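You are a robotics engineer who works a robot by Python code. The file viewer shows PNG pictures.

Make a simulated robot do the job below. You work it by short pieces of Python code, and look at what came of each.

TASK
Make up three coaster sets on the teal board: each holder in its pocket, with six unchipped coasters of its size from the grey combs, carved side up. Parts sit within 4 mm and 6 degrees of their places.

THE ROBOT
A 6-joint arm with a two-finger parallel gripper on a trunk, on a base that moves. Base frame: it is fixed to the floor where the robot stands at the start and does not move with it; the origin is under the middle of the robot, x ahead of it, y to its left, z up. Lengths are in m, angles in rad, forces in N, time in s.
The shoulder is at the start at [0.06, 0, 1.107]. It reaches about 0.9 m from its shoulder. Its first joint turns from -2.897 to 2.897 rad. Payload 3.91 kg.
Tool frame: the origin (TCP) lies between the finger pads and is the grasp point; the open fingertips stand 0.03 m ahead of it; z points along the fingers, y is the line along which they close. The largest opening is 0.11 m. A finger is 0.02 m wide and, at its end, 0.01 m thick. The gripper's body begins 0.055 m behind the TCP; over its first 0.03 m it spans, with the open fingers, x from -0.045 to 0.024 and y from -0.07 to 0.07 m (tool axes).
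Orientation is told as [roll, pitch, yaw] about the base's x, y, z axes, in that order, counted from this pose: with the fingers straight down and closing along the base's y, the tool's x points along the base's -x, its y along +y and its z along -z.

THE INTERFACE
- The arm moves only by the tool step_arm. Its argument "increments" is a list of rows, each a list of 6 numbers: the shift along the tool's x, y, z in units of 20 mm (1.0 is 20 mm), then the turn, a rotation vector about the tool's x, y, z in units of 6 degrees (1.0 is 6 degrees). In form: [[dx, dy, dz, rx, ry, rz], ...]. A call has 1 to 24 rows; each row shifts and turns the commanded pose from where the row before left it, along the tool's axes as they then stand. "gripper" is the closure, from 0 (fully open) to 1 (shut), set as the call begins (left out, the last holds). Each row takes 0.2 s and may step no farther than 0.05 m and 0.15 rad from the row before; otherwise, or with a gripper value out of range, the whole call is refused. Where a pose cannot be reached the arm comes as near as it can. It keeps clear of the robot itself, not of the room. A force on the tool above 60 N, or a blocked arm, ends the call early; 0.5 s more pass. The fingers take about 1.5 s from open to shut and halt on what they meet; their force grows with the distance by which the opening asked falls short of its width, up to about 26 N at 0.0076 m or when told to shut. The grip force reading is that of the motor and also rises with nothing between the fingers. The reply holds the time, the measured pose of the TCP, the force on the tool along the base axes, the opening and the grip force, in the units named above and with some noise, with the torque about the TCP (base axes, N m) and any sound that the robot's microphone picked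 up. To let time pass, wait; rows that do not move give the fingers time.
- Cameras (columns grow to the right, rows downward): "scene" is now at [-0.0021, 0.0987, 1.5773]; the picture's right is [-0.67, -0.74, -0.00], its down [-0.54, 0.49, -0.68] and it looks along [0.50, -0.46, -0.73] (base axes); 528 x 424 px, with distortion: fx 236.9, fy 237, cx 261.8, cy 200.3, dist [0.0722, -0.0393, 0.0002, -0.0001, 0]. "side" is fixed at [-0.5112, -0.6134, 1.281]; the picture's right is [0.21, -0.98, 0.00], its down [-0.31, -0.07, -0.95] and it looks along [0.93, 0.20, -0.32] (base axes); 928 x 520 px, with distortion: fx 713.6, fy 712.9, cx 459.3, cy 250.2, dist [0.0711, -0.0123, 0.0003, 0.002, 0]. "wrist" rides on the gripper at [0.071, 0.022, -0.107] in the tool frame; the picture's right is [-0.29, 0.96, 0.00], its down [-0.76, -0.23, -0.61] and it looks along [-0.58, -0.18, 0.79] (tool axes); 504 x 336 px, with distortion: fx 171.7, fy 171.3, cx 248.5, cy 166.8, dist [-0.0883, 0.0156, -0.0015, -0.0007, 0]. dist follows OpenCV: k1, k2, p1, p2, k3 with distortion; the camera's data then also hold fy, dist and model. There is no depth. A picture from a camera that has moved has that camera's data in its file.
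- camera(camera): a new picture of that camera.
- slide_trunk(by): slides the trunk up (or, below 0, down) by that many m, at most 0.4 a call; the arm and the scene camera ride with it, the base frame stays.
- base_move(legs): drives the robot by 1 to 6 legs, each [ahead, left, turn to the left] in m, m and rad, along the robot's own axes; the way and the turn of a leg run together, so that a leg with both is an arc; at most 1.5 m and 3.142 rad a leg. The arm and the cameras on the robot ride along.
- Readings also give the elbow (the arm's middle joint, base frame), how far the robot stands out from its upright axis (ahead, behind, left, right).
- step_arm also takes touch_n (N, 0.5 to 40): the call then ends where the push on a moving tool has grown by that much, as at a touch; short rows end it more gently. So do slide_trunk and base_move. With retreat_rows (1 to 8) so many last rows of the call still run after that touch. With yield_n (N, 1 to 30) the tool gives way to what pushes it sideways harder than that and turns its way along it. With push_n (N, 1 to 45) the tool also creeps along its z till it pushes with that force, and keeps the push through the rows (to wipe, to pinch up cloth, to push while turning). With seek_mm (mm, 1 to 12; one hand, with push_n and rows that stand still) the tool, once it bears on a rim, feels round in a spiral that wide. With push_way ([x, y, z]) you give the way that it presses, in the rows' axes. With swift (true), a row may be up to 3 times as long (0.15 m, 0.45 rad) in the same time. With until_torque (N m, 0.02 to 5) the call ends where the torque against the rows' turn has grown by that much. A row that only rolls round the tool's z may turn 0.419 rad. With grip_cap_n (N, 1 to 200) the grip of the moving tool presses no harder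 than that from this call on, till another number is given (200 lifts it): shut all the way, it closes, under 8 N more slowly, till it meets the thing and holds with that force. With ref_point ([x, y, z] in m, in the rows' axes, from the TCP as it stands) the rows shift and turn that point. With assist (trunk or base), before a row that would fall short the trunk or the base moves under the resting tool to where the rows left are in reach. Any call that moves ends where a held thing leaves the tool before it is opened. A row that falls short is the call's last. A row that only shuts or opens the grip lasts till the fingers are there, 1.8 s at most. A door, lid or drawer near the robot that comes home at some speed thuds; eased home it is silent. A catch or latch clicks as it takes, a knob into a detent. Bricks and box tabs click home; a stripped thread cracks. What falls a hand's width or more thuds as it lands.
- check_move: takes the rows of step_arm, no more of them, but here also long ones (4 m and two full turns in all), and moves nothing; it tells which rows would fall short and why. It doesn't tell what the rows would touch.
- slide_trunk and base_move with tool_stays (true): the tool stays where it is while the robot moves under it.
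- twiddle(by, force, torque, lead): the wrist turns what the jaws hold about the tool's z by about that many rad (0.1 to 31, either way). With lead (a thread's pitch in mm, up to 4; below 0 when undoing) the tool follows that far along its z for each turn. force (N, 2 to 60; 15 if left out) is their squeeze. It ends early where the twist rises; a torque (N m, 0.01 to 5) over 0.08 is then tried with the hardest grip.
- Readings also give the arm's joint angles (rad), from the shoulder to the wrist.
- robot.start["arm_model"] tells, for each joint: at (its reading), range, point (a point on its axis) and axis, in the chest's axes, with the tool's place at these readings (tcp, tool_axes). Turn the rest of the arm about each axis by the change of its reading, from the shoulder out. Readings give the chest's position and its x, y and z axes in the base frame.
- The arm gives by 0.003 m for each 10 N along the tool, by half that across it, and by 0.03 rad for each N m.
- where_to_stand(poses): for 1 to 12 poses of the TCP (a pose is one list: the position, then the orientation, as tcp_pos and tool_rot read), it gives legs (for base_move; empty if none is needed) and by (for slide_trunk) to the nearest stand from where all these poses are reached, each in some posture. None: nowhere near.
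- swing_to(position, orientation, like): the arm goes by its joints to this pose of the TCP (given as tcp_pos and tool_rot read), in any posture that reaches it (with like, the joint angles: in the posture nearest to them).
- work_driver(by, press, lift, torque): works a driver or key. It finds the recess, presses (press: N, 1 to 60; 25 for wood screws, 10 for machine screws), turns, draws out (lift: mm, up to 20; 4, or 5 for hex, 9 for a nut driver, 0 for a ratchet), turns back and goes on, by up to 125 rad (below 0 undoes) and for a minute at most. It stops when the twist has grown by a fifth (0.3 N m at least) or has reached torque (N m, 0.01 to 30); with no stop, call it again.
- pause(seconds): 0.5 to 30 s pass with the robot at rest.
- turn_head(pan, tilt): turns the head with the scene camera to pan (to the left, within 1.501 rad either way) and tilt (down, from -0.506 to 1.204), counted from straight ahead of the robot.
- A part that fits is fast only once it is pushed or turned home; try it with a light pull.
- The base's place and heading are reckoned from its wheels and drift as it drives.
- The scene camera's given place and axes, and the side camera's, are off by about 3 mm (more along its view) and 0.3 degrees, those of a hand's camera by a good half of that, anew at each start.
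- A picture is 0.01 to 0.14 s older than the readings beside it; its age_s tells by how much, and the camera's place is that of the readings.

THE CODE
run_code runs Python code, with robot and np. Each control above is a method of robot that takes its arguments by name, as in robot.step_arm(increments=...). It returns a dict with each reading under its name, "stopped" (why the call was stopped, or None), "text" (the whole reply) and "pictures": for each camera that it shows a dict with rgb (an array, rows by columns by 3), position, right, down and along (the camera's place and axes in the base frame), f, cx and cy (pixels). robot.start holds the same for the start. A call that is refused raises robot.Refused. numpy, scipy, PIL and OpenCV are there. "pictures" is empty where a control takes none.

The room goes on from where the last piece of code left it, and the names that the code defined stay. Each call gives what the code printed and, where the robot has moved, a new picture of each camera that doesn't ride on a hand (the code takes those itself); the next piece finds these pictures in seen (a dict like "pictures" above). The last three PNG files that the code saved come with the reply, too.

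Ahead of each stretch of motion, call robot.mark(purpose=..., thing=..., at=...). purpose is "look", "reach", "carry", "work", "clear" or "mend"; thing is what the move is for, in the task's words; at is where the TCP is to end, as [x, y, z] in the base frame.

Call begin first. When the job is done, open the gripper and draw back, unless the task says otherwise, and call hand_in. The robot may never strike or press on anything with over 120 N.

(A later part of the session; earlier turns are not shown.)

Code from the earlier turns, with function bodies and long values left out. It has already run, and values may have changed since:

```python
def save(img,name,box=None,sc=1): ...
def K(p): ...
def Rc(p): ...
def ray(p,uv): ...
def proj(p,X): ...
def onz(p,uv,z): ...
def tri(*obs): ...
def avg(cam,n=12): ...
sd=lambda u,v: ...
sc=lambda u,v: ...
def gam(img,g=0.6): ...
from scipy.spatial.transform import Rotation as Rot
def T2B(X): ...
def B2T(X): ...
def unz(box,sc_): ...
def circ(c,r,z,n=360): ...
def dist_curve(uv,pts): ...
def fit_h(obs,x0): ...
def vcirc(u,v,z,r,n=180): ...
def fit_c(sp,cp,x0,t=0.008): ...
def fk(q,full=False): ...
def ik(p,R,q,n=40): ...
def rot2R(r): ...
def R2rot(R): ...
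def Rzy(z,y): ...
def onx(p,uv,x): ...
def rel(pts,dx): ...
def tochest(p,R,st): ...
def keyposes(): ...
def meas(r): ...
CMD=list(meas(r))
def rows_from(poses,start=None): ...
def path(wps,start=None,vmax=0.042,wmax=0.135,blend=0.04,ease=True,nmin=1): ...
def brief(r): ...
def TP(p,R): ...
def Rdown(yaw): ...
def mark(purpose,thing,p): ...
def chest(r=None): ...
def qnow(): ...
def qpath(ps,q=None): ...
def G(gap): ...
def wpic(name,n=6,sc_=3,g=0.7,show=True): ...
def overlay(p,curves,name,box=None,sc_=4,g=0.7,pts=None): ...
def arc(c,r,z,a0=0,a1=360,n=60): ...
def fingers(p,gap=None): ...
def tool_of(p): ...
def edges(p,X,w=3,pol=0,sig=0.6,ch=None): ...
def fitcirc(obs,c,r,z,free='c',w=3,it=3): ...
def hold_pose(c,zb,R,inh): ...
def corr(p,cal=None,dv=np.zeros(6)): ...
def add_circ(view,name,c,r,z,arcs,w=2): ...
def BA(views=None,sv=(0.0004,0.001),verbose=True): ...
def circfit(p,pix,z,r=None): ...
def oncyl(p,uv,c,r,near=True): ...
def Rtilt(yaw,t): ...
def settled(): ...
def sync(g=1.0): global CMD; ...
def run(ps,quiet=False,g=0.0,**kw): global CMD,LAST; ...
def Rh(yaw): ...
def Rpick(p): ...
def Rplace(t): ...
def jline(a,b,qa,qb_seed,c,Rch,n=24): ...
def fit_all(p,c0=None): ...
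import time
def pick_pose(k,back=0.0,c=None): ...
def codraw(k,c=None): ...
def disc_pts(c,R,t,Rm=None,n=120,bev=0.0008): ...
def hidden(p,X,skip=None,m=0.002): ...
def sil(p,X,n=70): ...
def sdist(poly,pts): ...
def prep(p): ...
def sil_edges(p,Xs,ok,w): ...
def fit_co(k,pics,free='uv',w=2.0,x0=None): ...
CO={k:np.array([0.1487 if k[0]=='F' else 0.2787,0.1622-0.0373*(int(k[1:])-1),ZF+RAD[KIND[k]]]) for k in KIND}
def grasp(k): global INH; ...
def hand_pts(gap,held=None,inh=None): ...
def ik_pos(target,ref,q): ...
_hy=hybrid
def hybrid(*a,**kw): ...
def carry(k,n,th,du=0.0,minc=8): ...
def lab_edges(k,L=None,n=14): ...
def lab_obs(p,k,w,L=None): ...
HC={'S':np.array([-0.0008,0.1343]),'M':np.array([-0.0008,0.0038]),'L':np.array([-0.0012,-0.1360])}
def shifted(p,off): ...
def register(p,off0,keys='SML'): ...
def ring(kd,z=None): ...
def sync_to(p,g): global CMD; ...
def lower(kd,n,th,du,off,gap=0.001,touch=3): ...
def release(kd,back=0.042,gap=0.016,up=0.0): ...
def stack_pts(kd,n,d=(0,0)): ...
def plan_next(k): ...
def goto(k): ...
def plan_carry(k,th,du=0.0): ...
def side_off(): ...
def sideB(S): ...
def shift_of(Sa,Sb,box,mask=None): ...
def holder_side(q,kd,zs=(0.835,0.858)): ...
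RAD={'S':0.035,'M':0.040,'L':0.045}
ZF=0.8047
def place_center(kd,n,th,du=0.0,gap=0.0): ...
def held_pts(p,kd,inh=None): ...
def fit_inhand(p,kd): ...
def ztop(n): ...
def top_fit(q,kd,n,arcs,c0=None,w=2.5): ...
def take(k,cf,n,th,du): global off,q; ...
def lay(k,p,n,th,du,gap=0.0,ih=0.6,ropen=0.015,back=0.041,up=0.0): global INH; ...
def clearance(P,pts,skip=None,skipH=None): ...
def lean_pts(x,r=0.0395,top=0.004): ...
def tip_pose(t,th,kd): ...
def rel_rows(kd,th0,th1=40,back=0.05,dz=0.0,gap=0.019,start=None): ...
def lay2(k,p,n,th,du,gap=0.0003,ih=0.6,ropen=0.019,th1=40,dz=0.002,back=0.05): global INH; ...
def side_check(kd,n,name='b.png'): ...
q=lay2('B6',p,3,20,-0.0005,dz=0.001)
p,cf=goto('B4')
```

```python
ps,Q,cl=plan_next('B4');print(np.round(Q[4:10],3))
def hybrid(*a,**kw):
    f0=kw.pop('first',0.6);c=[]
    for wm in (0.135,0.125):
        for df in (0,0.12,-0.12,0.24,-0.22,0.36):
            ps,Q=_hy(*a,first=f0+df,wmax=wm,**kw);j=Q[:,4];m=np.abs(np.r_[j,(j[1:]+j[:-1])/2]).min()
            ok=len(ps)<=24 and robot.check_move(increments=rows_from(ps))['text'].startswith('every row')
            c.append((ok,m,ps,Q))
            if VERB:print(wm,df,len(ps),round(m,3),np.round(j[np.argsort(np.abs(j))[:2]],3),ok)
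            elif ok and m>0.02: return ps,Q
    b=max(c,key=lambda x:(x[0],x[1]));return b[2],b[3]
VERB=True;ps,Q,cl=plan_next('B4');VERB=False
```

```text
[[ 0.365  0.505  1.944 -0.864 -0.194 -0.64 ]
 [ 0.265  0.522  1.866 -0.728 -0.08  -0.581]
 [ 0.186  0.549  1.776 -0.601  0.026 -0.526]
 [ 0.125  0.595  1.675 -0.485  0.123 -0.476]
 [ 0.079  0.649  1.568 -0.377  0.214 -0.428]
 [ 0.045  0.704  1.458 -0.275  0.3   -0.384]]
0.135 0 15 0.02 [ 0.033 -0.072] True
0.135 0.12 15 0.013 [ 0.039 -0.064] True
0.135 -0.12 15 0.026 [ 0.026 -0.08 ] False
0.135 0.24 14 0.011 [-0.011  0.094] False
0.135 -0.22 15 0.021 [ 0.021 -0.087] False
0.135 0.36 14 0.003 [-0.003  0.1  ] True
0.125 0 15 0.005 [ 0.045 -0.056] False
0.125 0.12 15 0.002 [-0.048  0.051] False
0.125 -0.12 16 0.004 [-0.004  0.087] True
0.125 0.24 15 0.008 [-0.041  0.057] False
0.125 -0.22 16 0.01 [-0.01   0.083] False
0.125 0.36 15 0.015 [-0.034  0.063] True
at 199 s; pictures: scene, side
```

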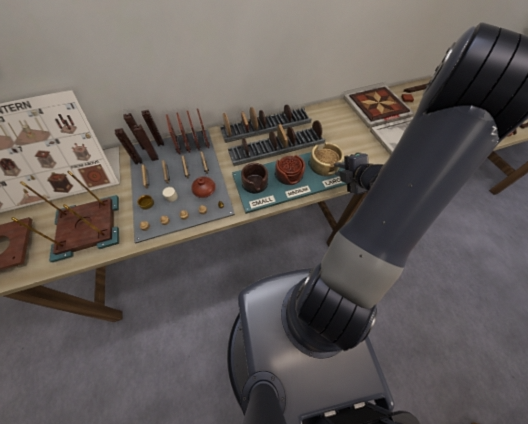

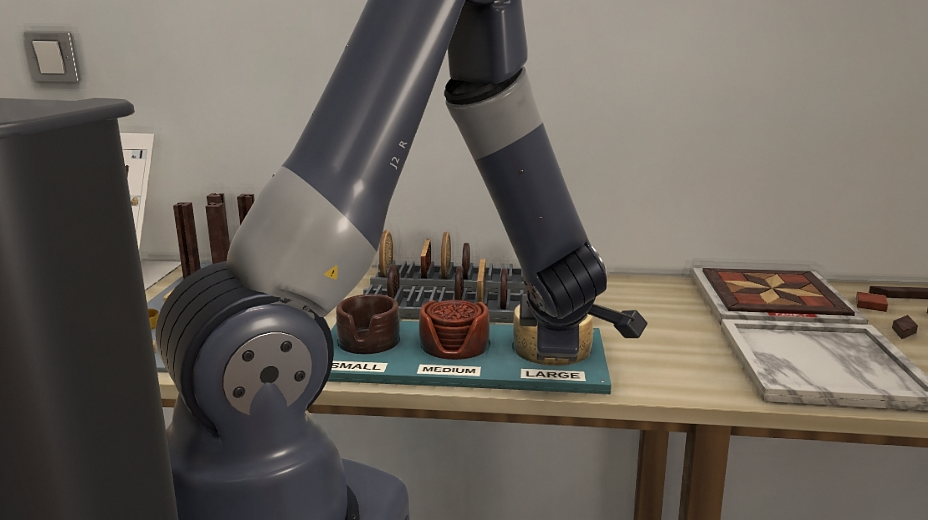

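```python
def trim(ps,Q,d):
    c,Rch=chest();o=[]
    for i,((p,R),q) in enumerate(zip(ps,Q)):
        b=np.exp(-(q[4]/0.35)**2) if i<len(ps)-1 else 0
        _,_,pts,axs=fk(q,True);a=np.cross(R[:,2],Rch@axs[4]);w=p-R[:,2]*0.205
        M=Rot.from_rotvec(a*d*b).as_matrix();o.append((w+M@(p-w),M@R))
    return o
DS=np.arange(-0.024,0.0241,0.003)
def okrows(ps): return robot.check_move(increments=rows_from(ps))['text'].startswith('every row')
def hybrid(*a,**kw):
    f0=kw.pop('first',0.6);best=None
    for df in (0,0.12,-0.12,0.24):
        ps,Q=_hy(*a,first=f0+df,**kw)
        ok=[okrows(trim(ps,Q,d)) for d in DS];runs=[];i=0
        while i<len(ok):
            j=i
            while j<len(ok) and ok[j]:j+=1
            if j>i:runs.append((j-i,(DS[i]+DS[j-1])/2))
            i=j+1
        j6=Q[:,4];m=np.abs(np.r_[j6,(j6[1:]+j6[:-1])/2]).min()
        if VERB:print(df,round(m,3),''.join('+' if x else '.' for x in ok))
        if runs:
            n,d=max(runs);sc_=min(n,6)+m*50
            if best is None or sc_>best[0]:best=(sc_,trim(ps,Q,d),Q,n,d)
            if n>=5 and m>0.018 and not VERB:break
    print('window',best[3],'trim',round(best[4],4));return best[1],best[2]
VERB=True;t_=time.time();ps,Q,cl=plan_next('B4');VERB=False;print(time.time()-t_)
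c,Rch=chest();pp,RR=fk(qnow());print('fk vs cmd',(c+Rch@pp-CMD[0])*1000,np.degrees(Rot.from_matrix(Rch@RR@CMD[1].T).as_rotvec()))
```

```text
0 0.02 ...++++++........
0.12 0.013 ..+++++++........
-0.12 0.026 ..++++++.........
0.24 0.011 ..++++++.........
window 6 trim -0.0105
19.27486228942871
fk vs cmd [ 0.5131 -0.0563  0.7943] [ 0.1214 -0.0779 -0.1289]
at 199 s; pictures: scene, side
```

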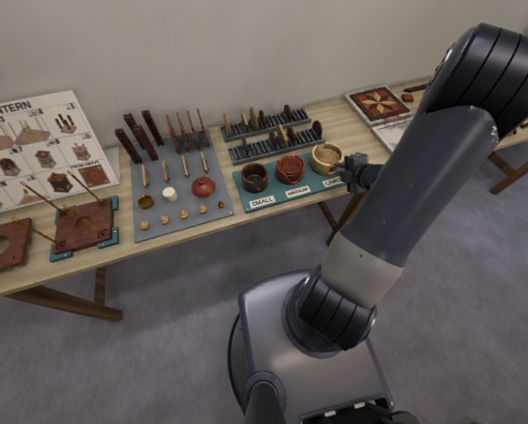

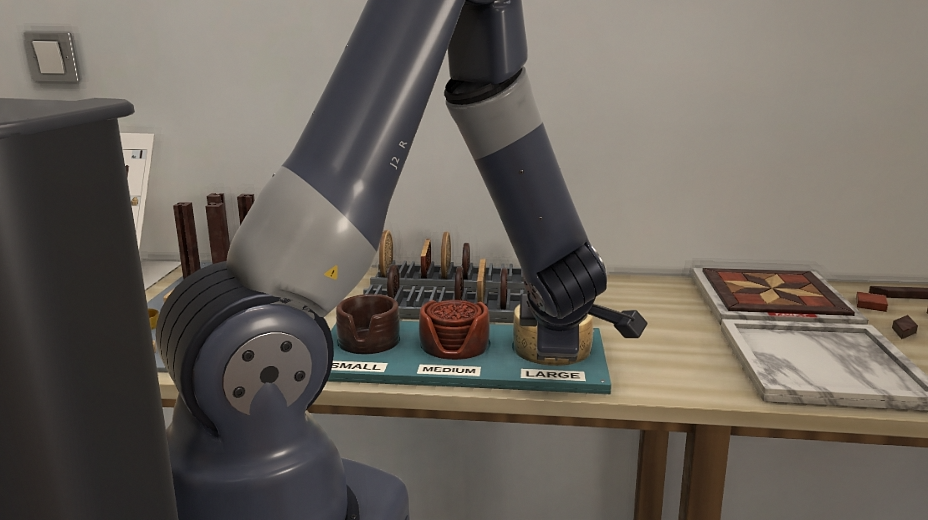

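```python
p,cf=goto('B4');Sn=side_check('L',4,'c.png')
```

```text
window 6 trim -0.0075
15 rows, clearance ('hL', 29) ('B4', 22) planned q [ 0.01  0.97  1.    0.12  0.63 -0.21]
t 202.7 T [0.2285 0.0503 0.9315] err [ 0.1 -0.   1.3] [-0.03  0.26 -0.01] F [0.0, -0.4, 0.0] gap 0.024 0.1 q [ 0.01  0.96  0.99  0.12  0.63 -0.21]
B4 fit (array([0.2803, 0.0507, 0.8497, 0.045 , 0.009 ]), 0.3, 27) shift mm [1.6 0.4 0. ]
at 203 s; pictures: scene, side, a.png, b.png, c.png
```

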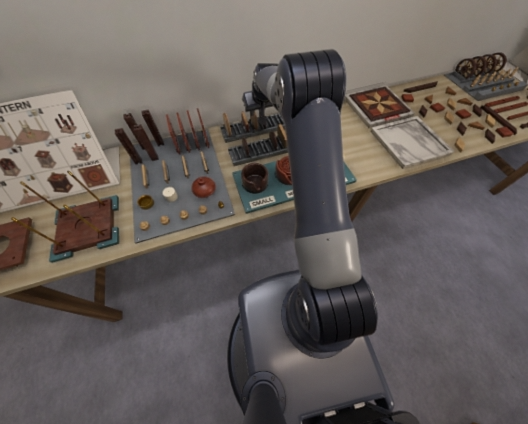

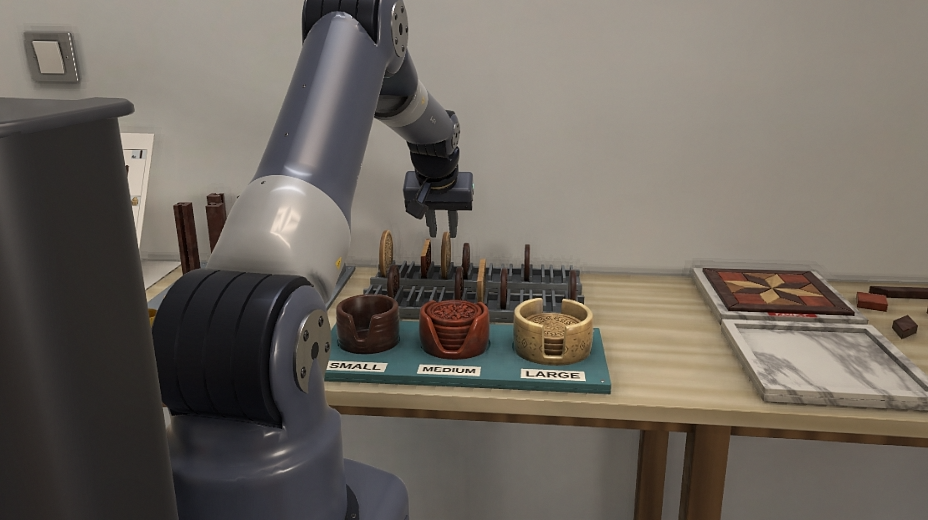

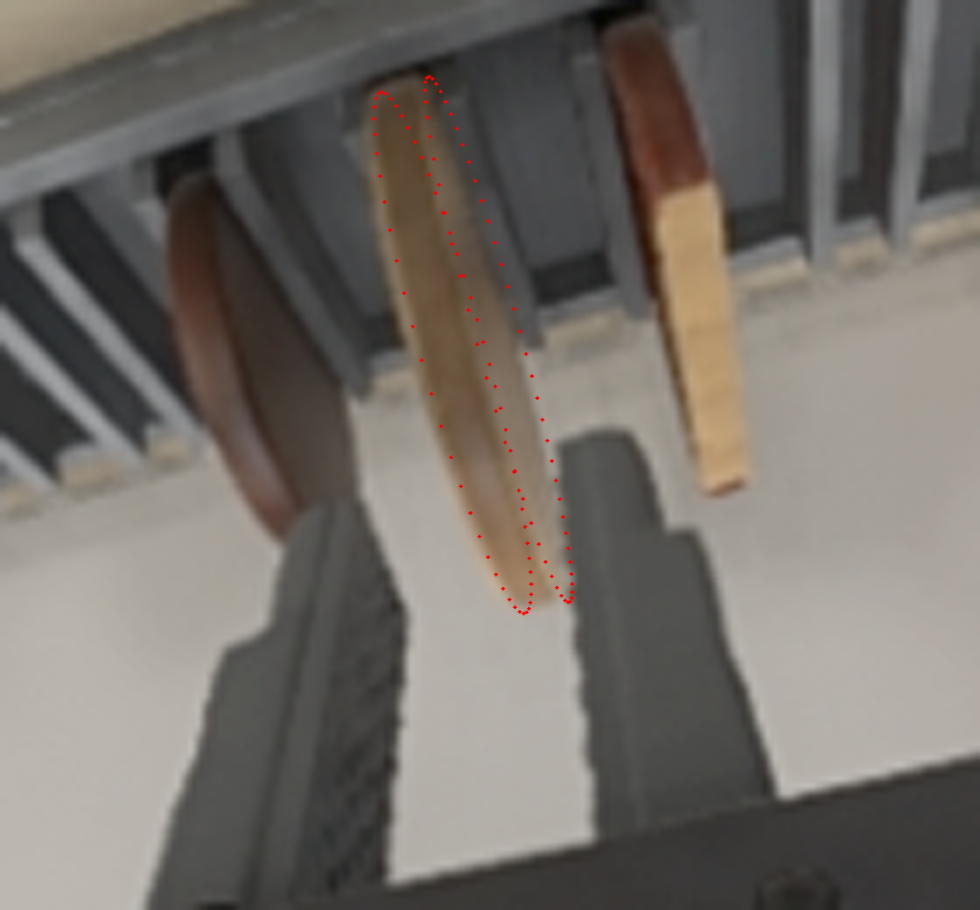

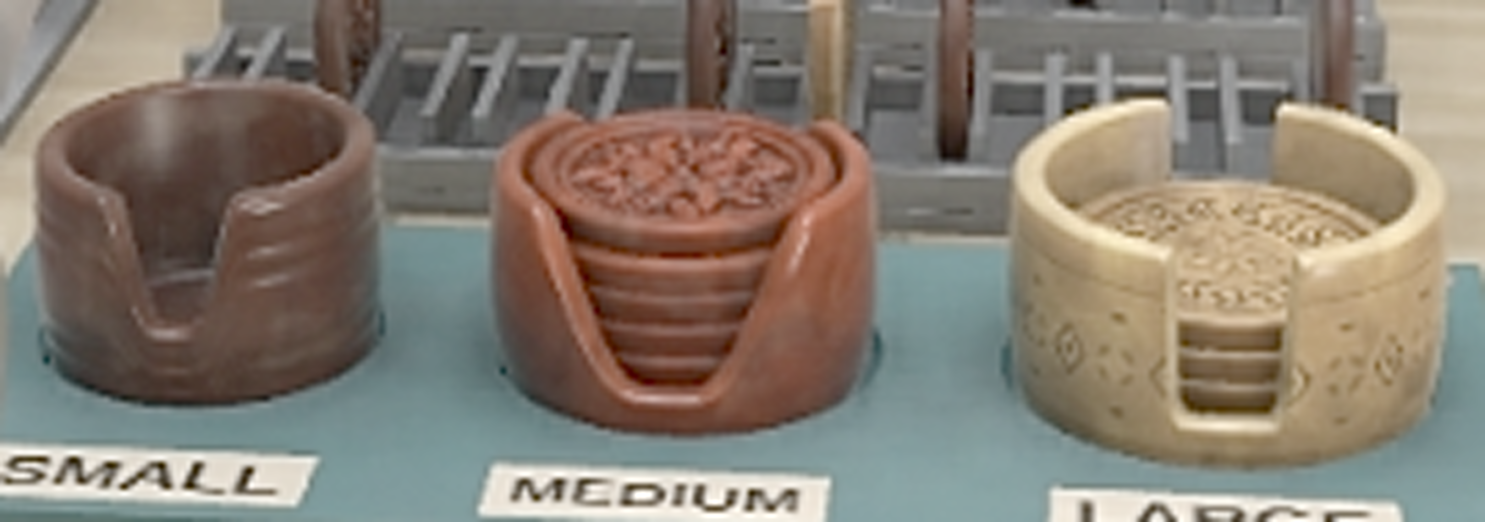

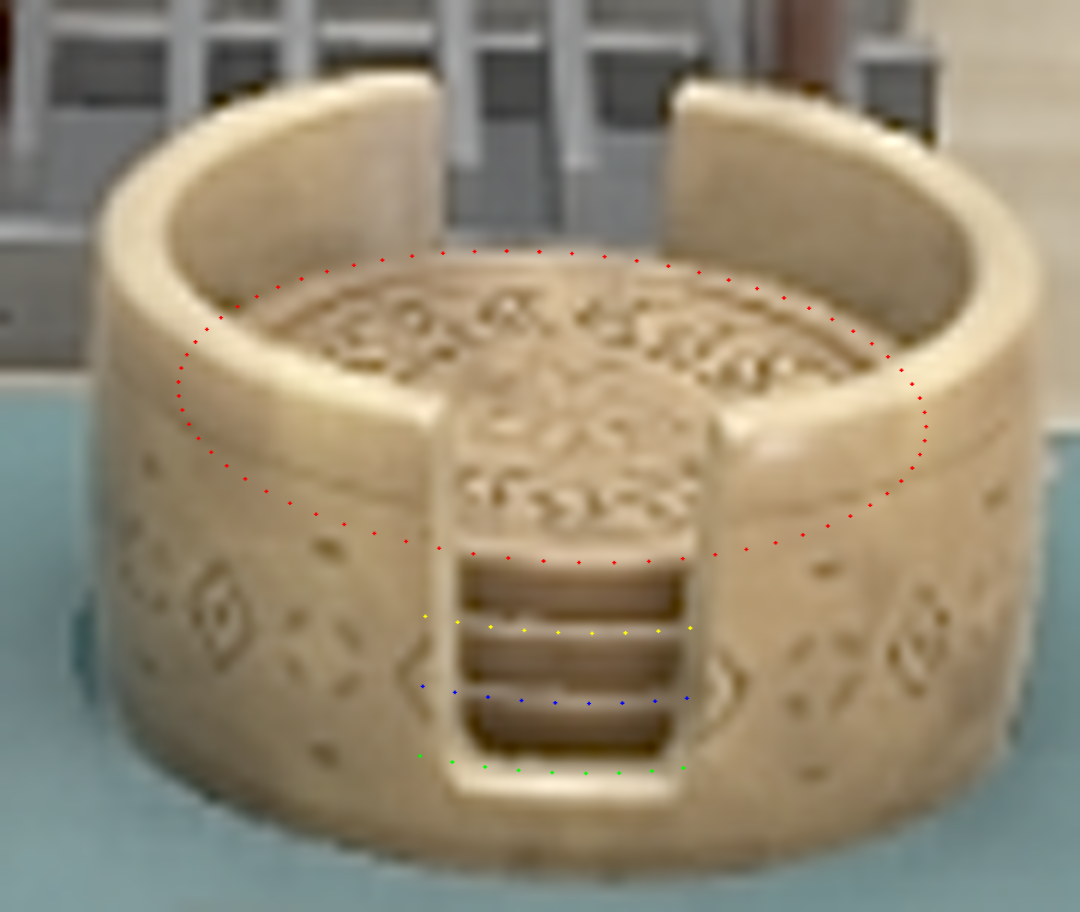

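```python
overlay(p,[codraw('B4',np.array([0.2795,0.0497,0.8497]))],'a.png',(180,65,320,195),7);print(ZF,RAD,CO['B4'])
```

```text
0.8047 {'S': 0.035, 'M': 0.04, 'L': 0.045} [0.2787 0.0503 0.8497]
at 203 s; pictures: a.png
```

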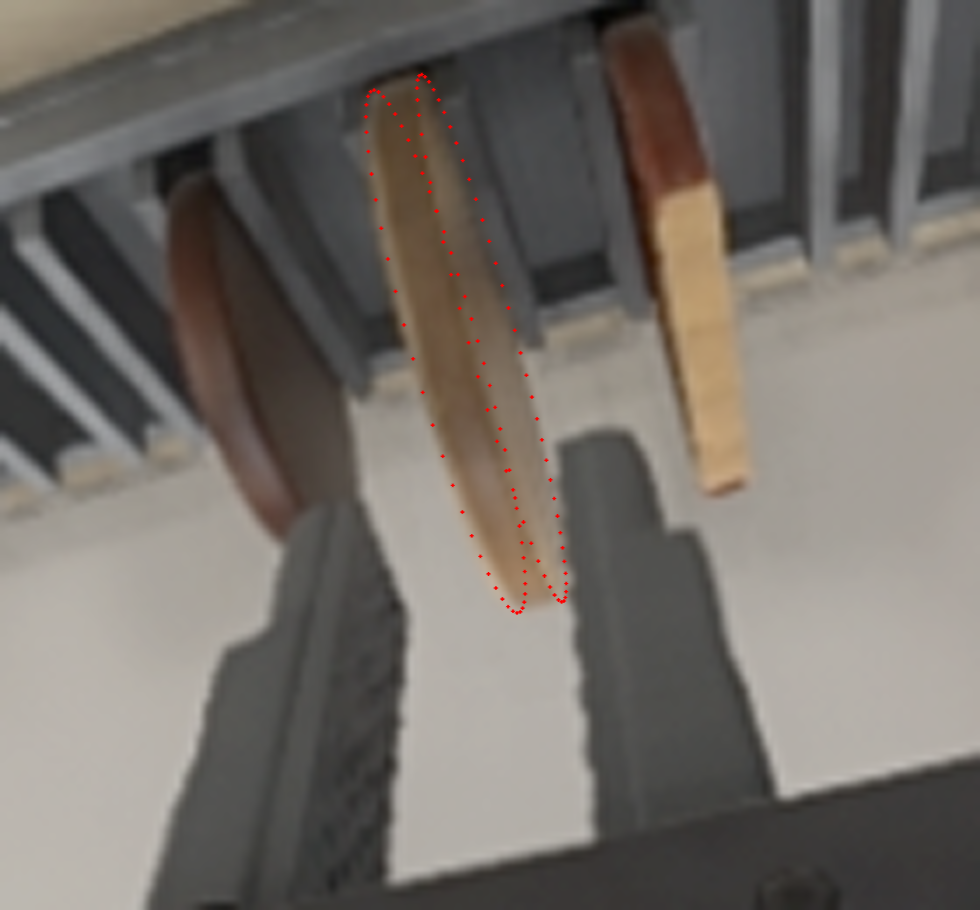

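```python
p=take('B4',[0.2795,0.0498,0.8497],4,20,-0.0005)
```

```text
t 203.9 T [0.2505 0.048  0.8985] err [ 1.2 -1.8  0.5] [-0.17  0.34 -0.02] F [1.0, 0.1, 0.4] gap 0.024 0.1 q [ 0.01  1.07  0.9   0.11  0.63 -0.2 ]
t 204.6 T [0.2503 0.0479 0.8986] err [ 1.  -1.9  0.5] [-0.14  0.4  -0.02] F [-0.6, -0.4, -0.5] gap 0.008 26.3 q [ 0.01  1.07  0.9   0.12  0.63 -0.21]
  >> ['mean force: [-0.01, 0.46, 0.13]']
in hand [0.0006 0.0005 0.0565]
window 6 trim -0.0045
16 rows, clearance ('wall', 20) ('hL', 10) planned q [ 0.77  0.79  1.97 -1.05 -1.   -1.21]
t 209.0 T [-0.0518 -0.1324  0.916 ] err [-0.2  0.3  0.1] [ 0.06  0.03 -0.4 ] F [-0.6, -0.5, -0.1] gap 0.008 25.7 q [ 0.76  0.78  1.97 -1.04 -0.99 -1.22]
off [-1.3567  2.6802  2.8789] ([('L', 0, 13), ('L', 1, 13), ('L', 2, 6)], 0.12)
in-hand change mm [-1.   0.8  0.4] 48
coaster vs wanted mm [-0.2 -0.1 28. ]
at 209 s; pictures: scene, side, a.png
```

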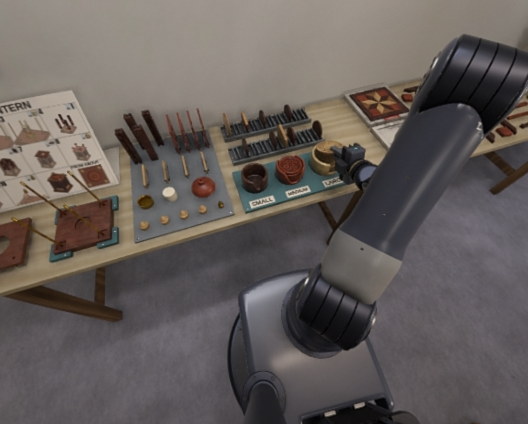

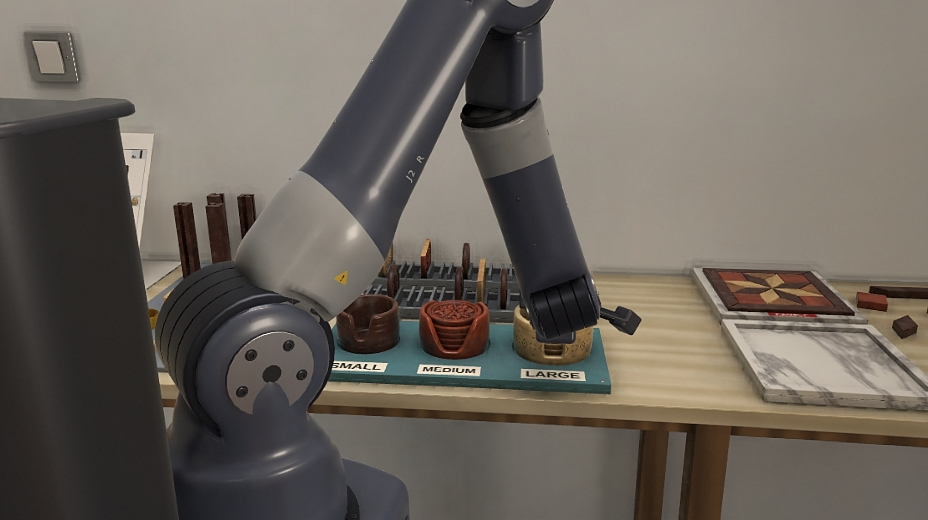

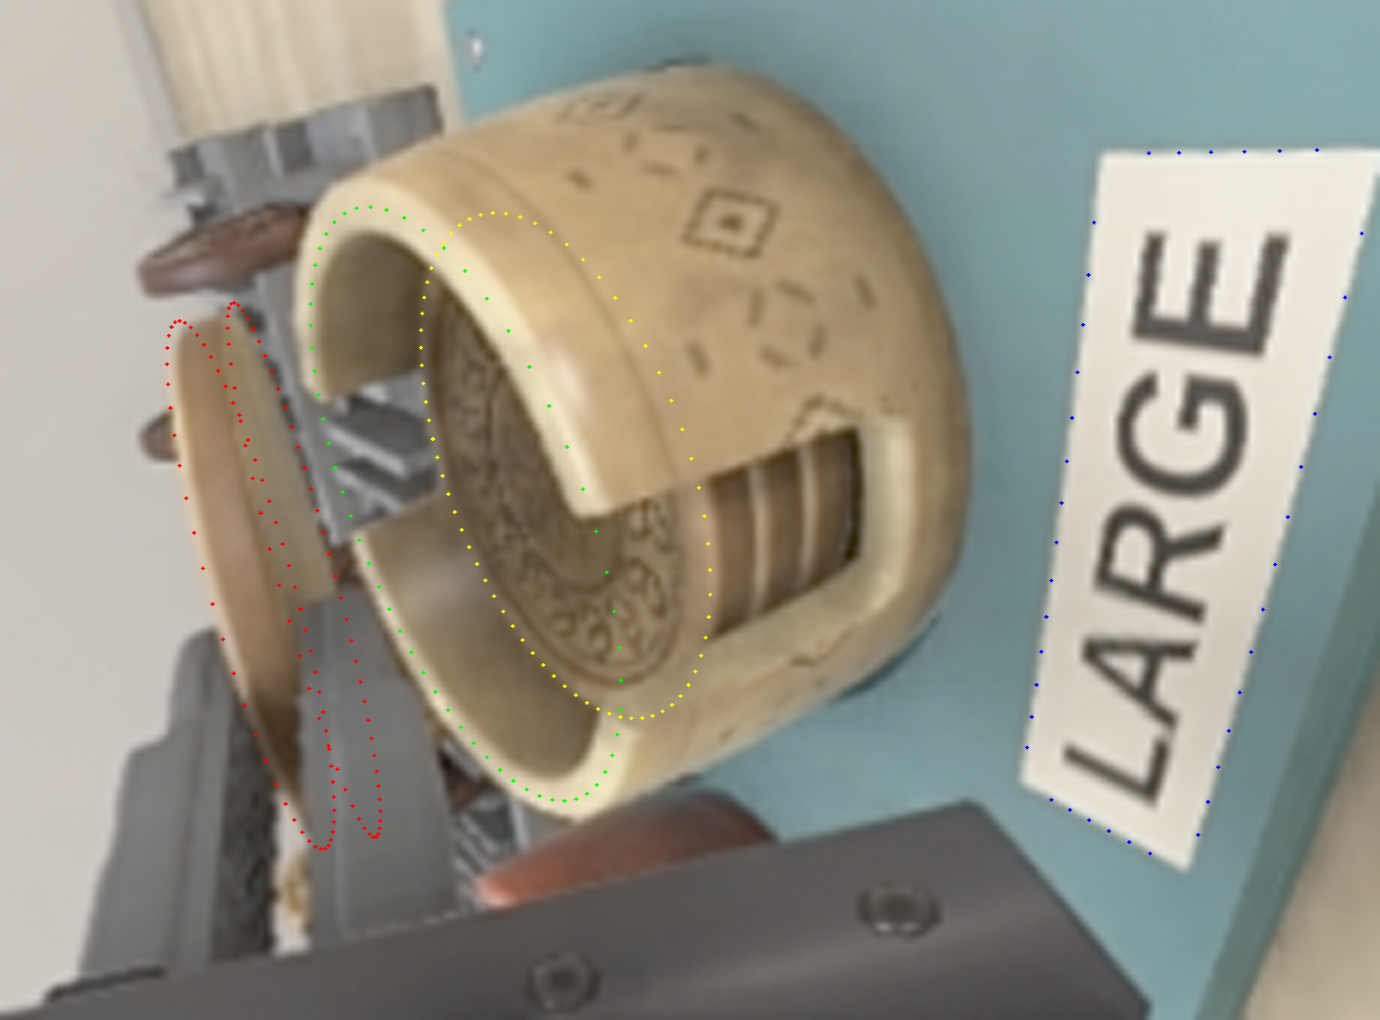

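```python
q=lay2('B4',p,4,20,-0.0005,gap=0.0003,ropen=0.019,th1=40,dz=0.001,back=0.05)
```

```text
t 210.7 T [-0.051  -0.1339  0.8895] err [ 0.9 -0.2  0.8] [0.1  0.04 0.1 ] F [0.0, -0.2, 0.0] gap 0.008 26.4 q [ 0.76  0.87  1.95 -1.02 -1.03 -1.28]
at release, vs wanted mm [ 0.4 -0.2  0. ] off [-0.8  2.6  1.9]
t 211.3 T [-0.0515 -0.1335  0.8894] err [0.4 0.2 0.7] [0.14 0.12 0.08] F [0.1, 1.3, -0.1] gap 0.0189 0.4 q [ 0.76  0.87  1.95 -1.02 -1.03 -1.28]
  >> ['mean force: [0.12, 0.3, -0.21]']
t 213.1 T [-0.0959 -0.1336  0.8958] err [1.1 0.1 0.2] [ 0.17 -0.34  0.15] F [0.9, 0.4, -0.7] gap 0.0189 0.1 q [ 0.79  0.65  1.99 -1.4  -0.67 -0.91]
at 213 s; pictures: scene, side, c.png
```

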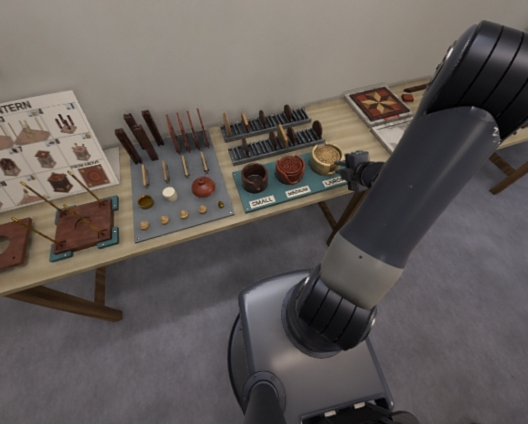

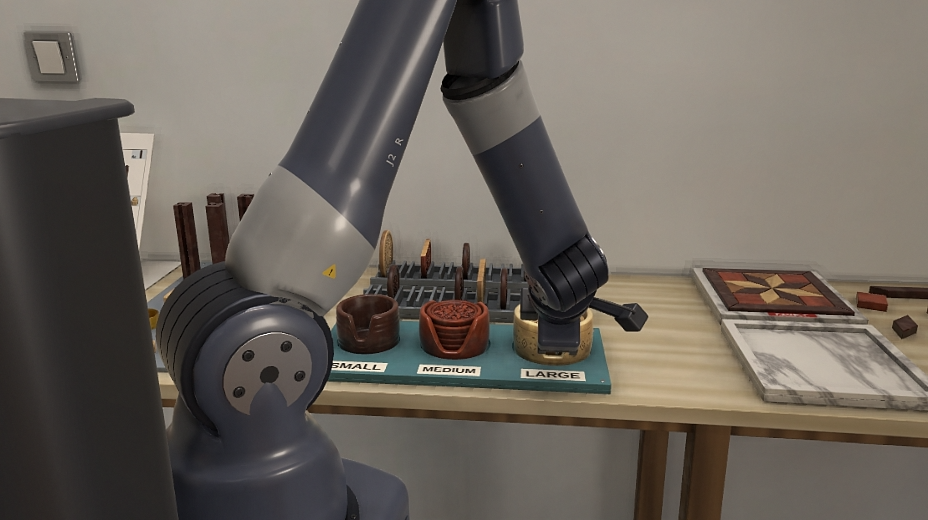

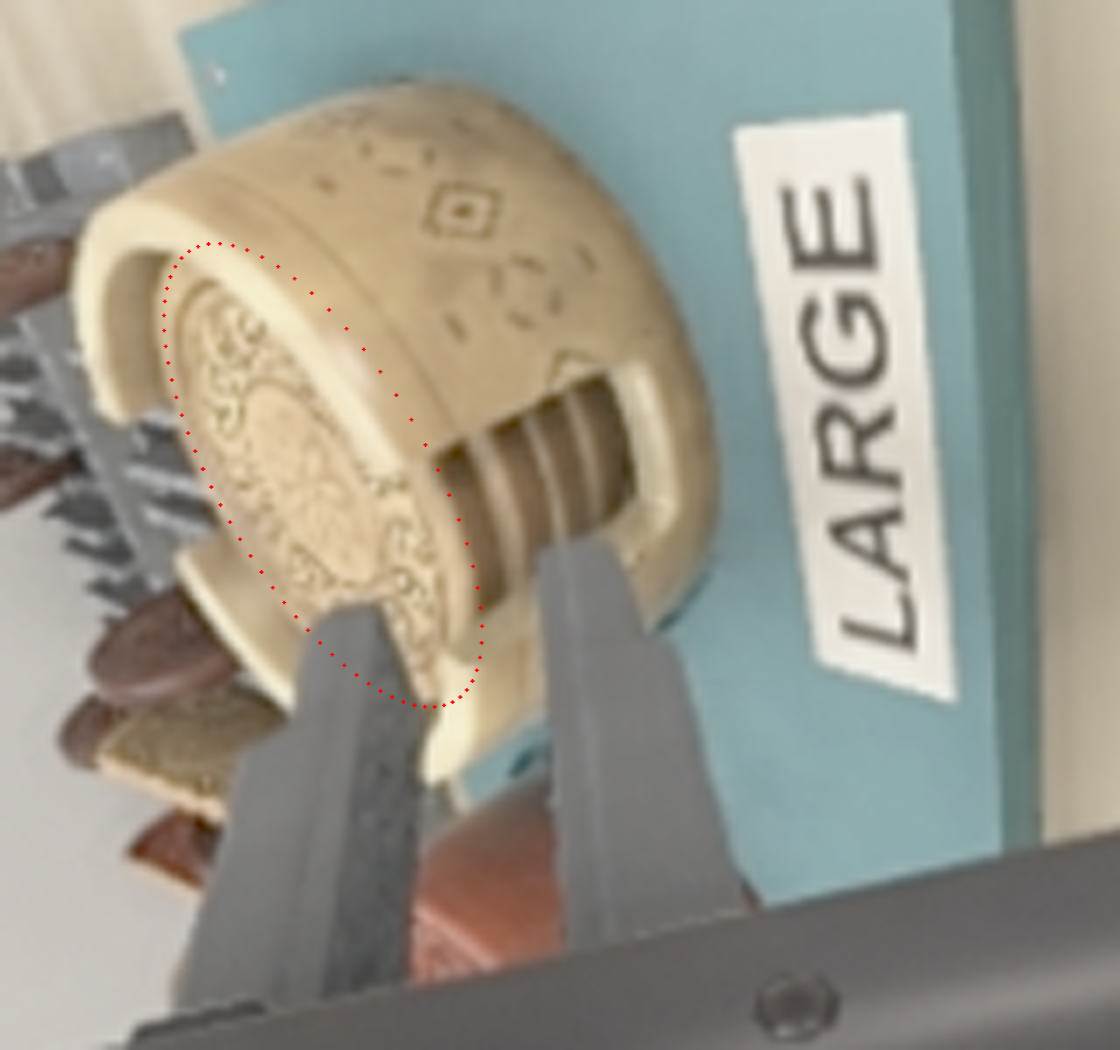

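```python
p,cf=goto('B1');Sn=side_check('L',5,'c.png')
overlay(p,[codraw('B1',cf-np.array([0.0008,0.0009,0]))],'b.png',(180,65,320,195),7)
```

```text
window 6 trim -0.0075
16 rows, clearance ('hL', 31) ('B1', 22) planned q [-0.18  0.96  1.02 -0.06  0.61  0.1 ]
t 217.6 T [0.2274 0.1624 0.93  ] err [-1.   0.2 -0.3] [-0.07  0.08  0.17] F [0.6, -0.5, -0.1] gap 0.0242 0.1 q [-0.18  0.95  1.02 -0.05  0.61  0.09]
B1 fit (array([0.2812, 0.1608, 0.8497, 0.045 , 0.009 ]), 0.19, 33) shift mm [ 2.5 -1.4  0. ]
at 218 s; pictures: scene, side, a.png, c.png, b.png
```

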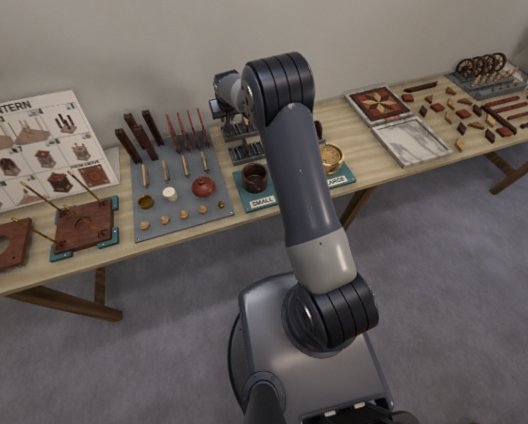

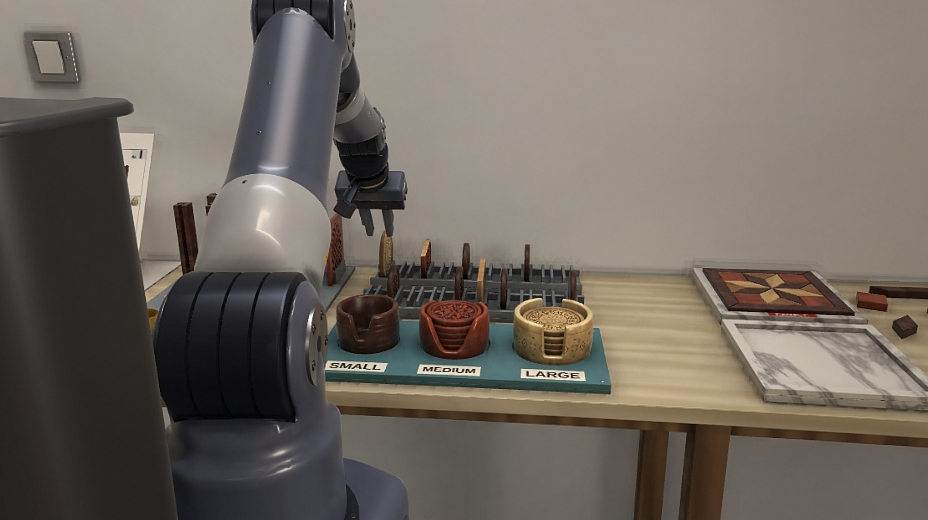

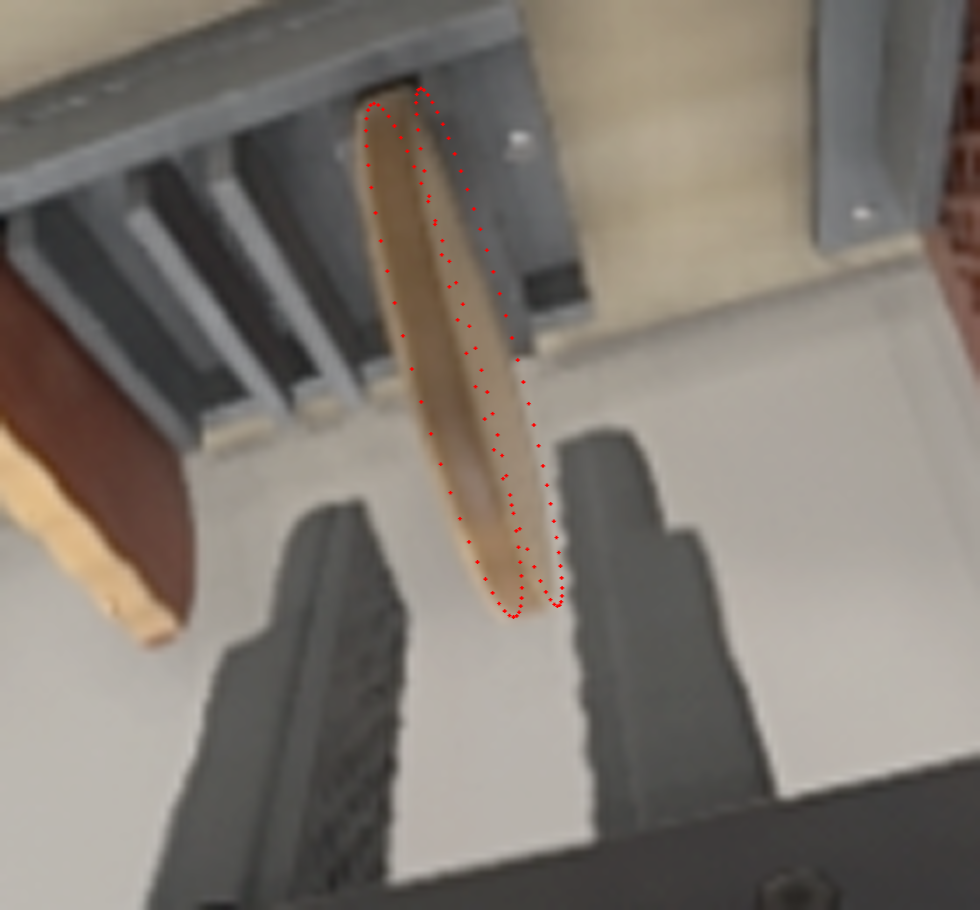

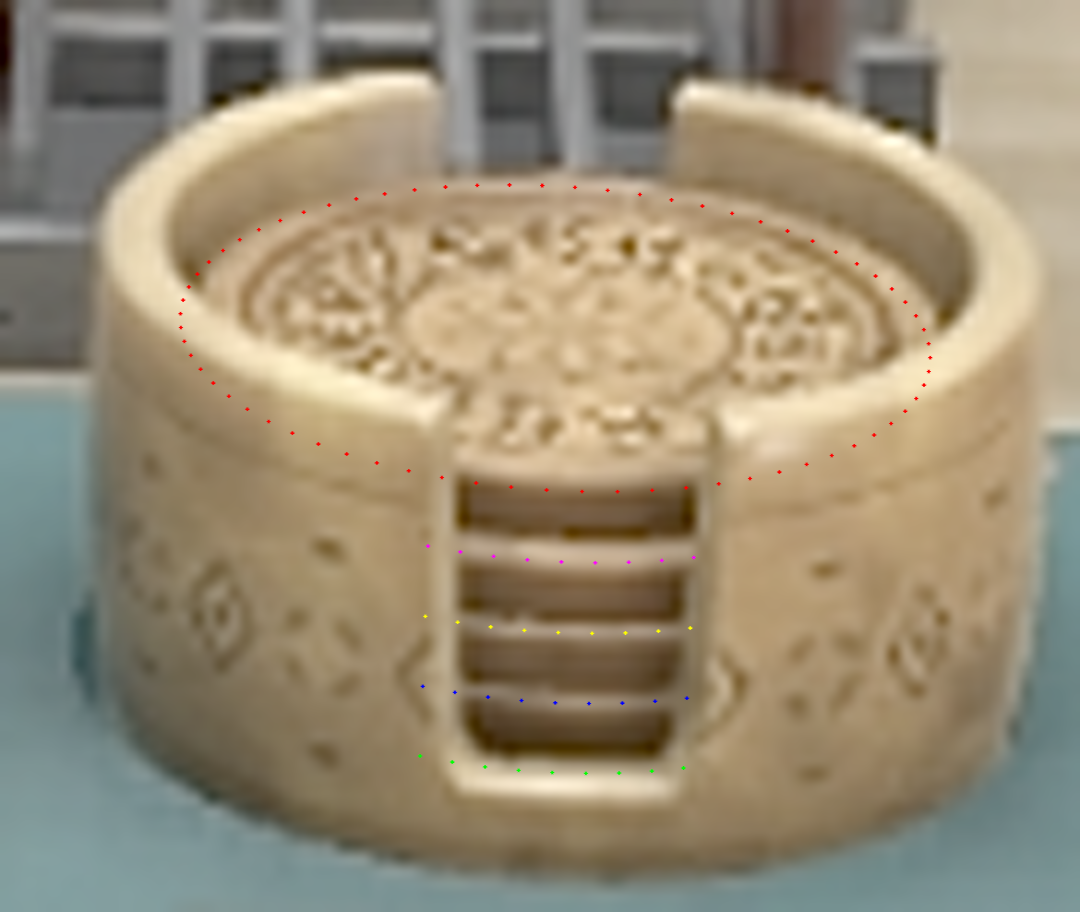

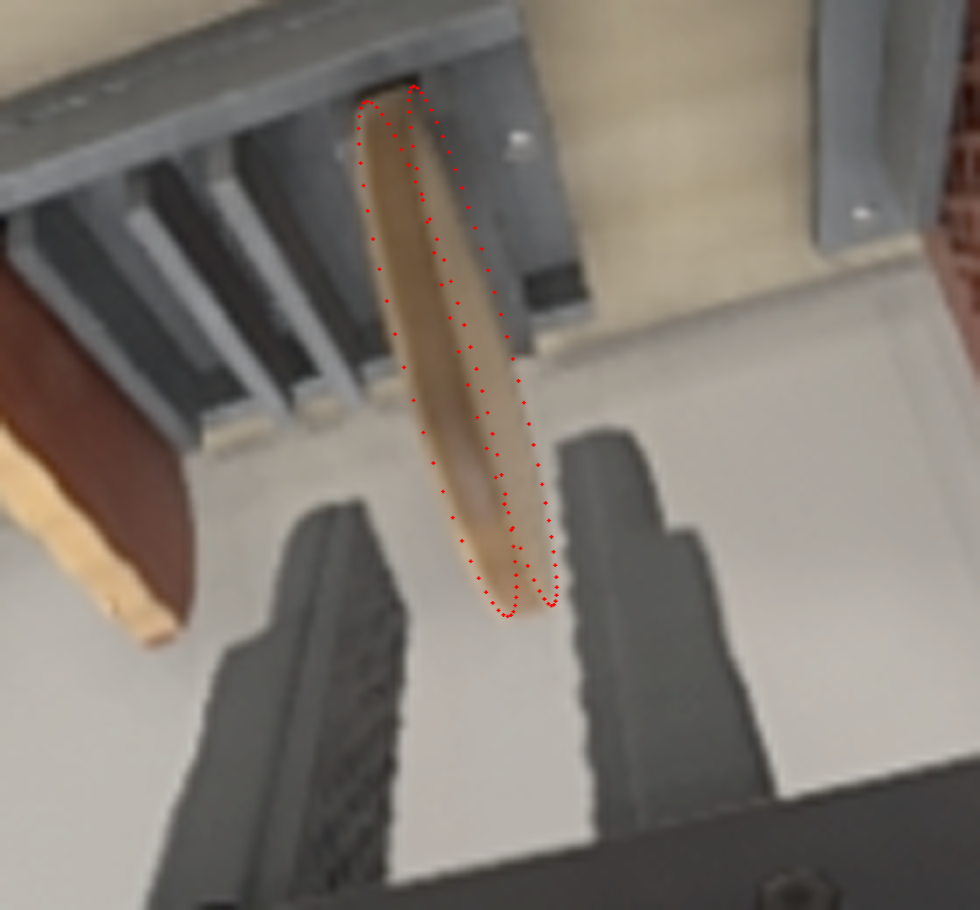

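```python
p=take('B1',[0.2801,0.1598,0.8497],5,20,-0.0008)
```

```text
t 218.8 T [0.2502 0.1598 0.8975] err [ 0.3  0.  -0.5] [-0.    0.11  0.14] F [0.3, 0.6, -0.1] gap 0.0242 0.0 q [-0.18  1.06  0.92 -0.05  0.6   0.08]
t 219.6 T [0.2503 0.1608 0.8974] err [ 0.4  1.  -0.7] [-0.07  0.29 -0.23] F [0.9, 0.2, 0.6] gap 0.0079 25.9 q [-0.18  1.06  0.92 -0.06  0.61  0.1 ]
  >> ['mean force: [0.06, -0.02, 0.24]']
in hand [-0.0007 -0.0013  0.0559]
window 7 trim -0.0
16 rows, clearance ('wall', 19) ('hL', 11) planned q [ 0.77  0.78  1.97 -1.05 -1.   -1.21]
t 223.9 T [-0.0516 -0.1339  0.9166] err [-0.1  0.5  0.4] [ 0.08 -0.05 -0.36] F [0.2, 0.2, -0.1] gap 0.0079 26.7 q [ 0.76  0.78  1.97 -1.04 -1.   -1.22]
off [-0.9054  3.5076  2.7204] ([('L', 0, 12), ('L', 1, 12), ('L', 2, 6)], 0.12)
in-hand change mm [-0.1  0.7  0.5] 48
coaster vs wanted mm [-1.   0.3 18.3]
at 224 s; pictures: scene, side, a.png
```

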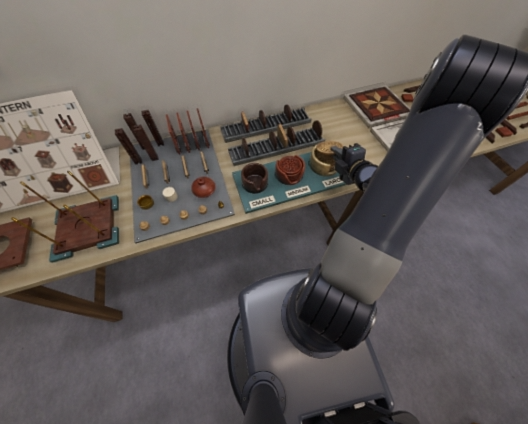

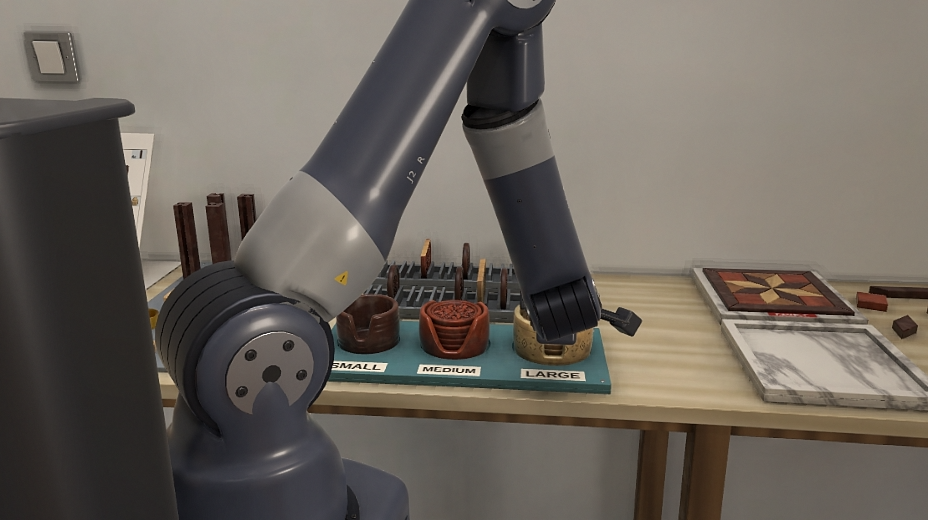

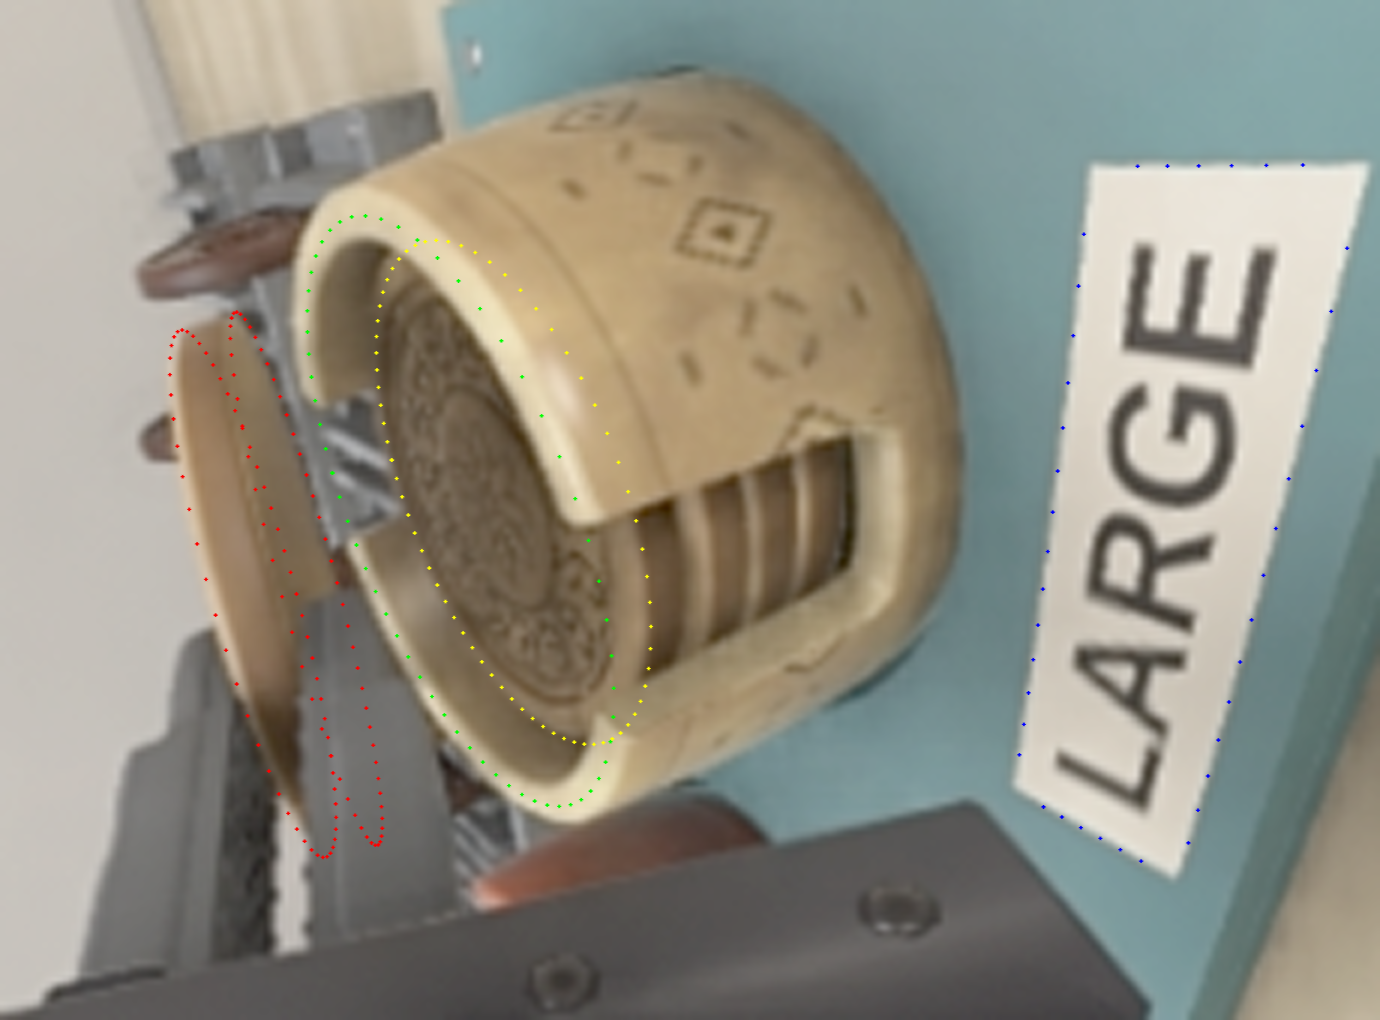

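```python
q=lay2('B1',p,5,20,-0.0006,gap=0.0003,ropen=0.019,th1=40,dz=0.001,back=0.05)
```

```text
t 225.2 T [-0.0499 -0.1338  0.8984] err [1.5 0.4 0.8] [0.09 0.01 0.18] F [0.3, -1.0, -0.2] gap 0.0079 26.2 q [ 0.76  0.84  1.95 -1.03 -1.02 -1.25]
at release, vs wanted mm [ 1.2  0.3 -0.5] off [-1.8  3.2  1.7]
t 225.7 T [-0.0496 -0.1357  0.898 ] err [ 1.7 -1.4  0.4] [0.04 0.   0.07] F [-0.3, -0.5, 0.1] gap 0.019 0.4 q [ 0.76  0.84  1.95 -1.03 -1.02 -1.25]
  >> ['mean force: [0.21, -0.08, -0.23]']
t 227.5 T [-0.0949 -0.1341  0.9028] err [ 1.6  0.1 -1.5] [ 0.09 -0.34  0.19] F [0.6, -0.4, -0.4] gap 0.019 0.1 q [ 0.79  0.63  1.99 -1.43 -0.67 -0.87]
at 228 s; pictures: scene, side, c.png
```

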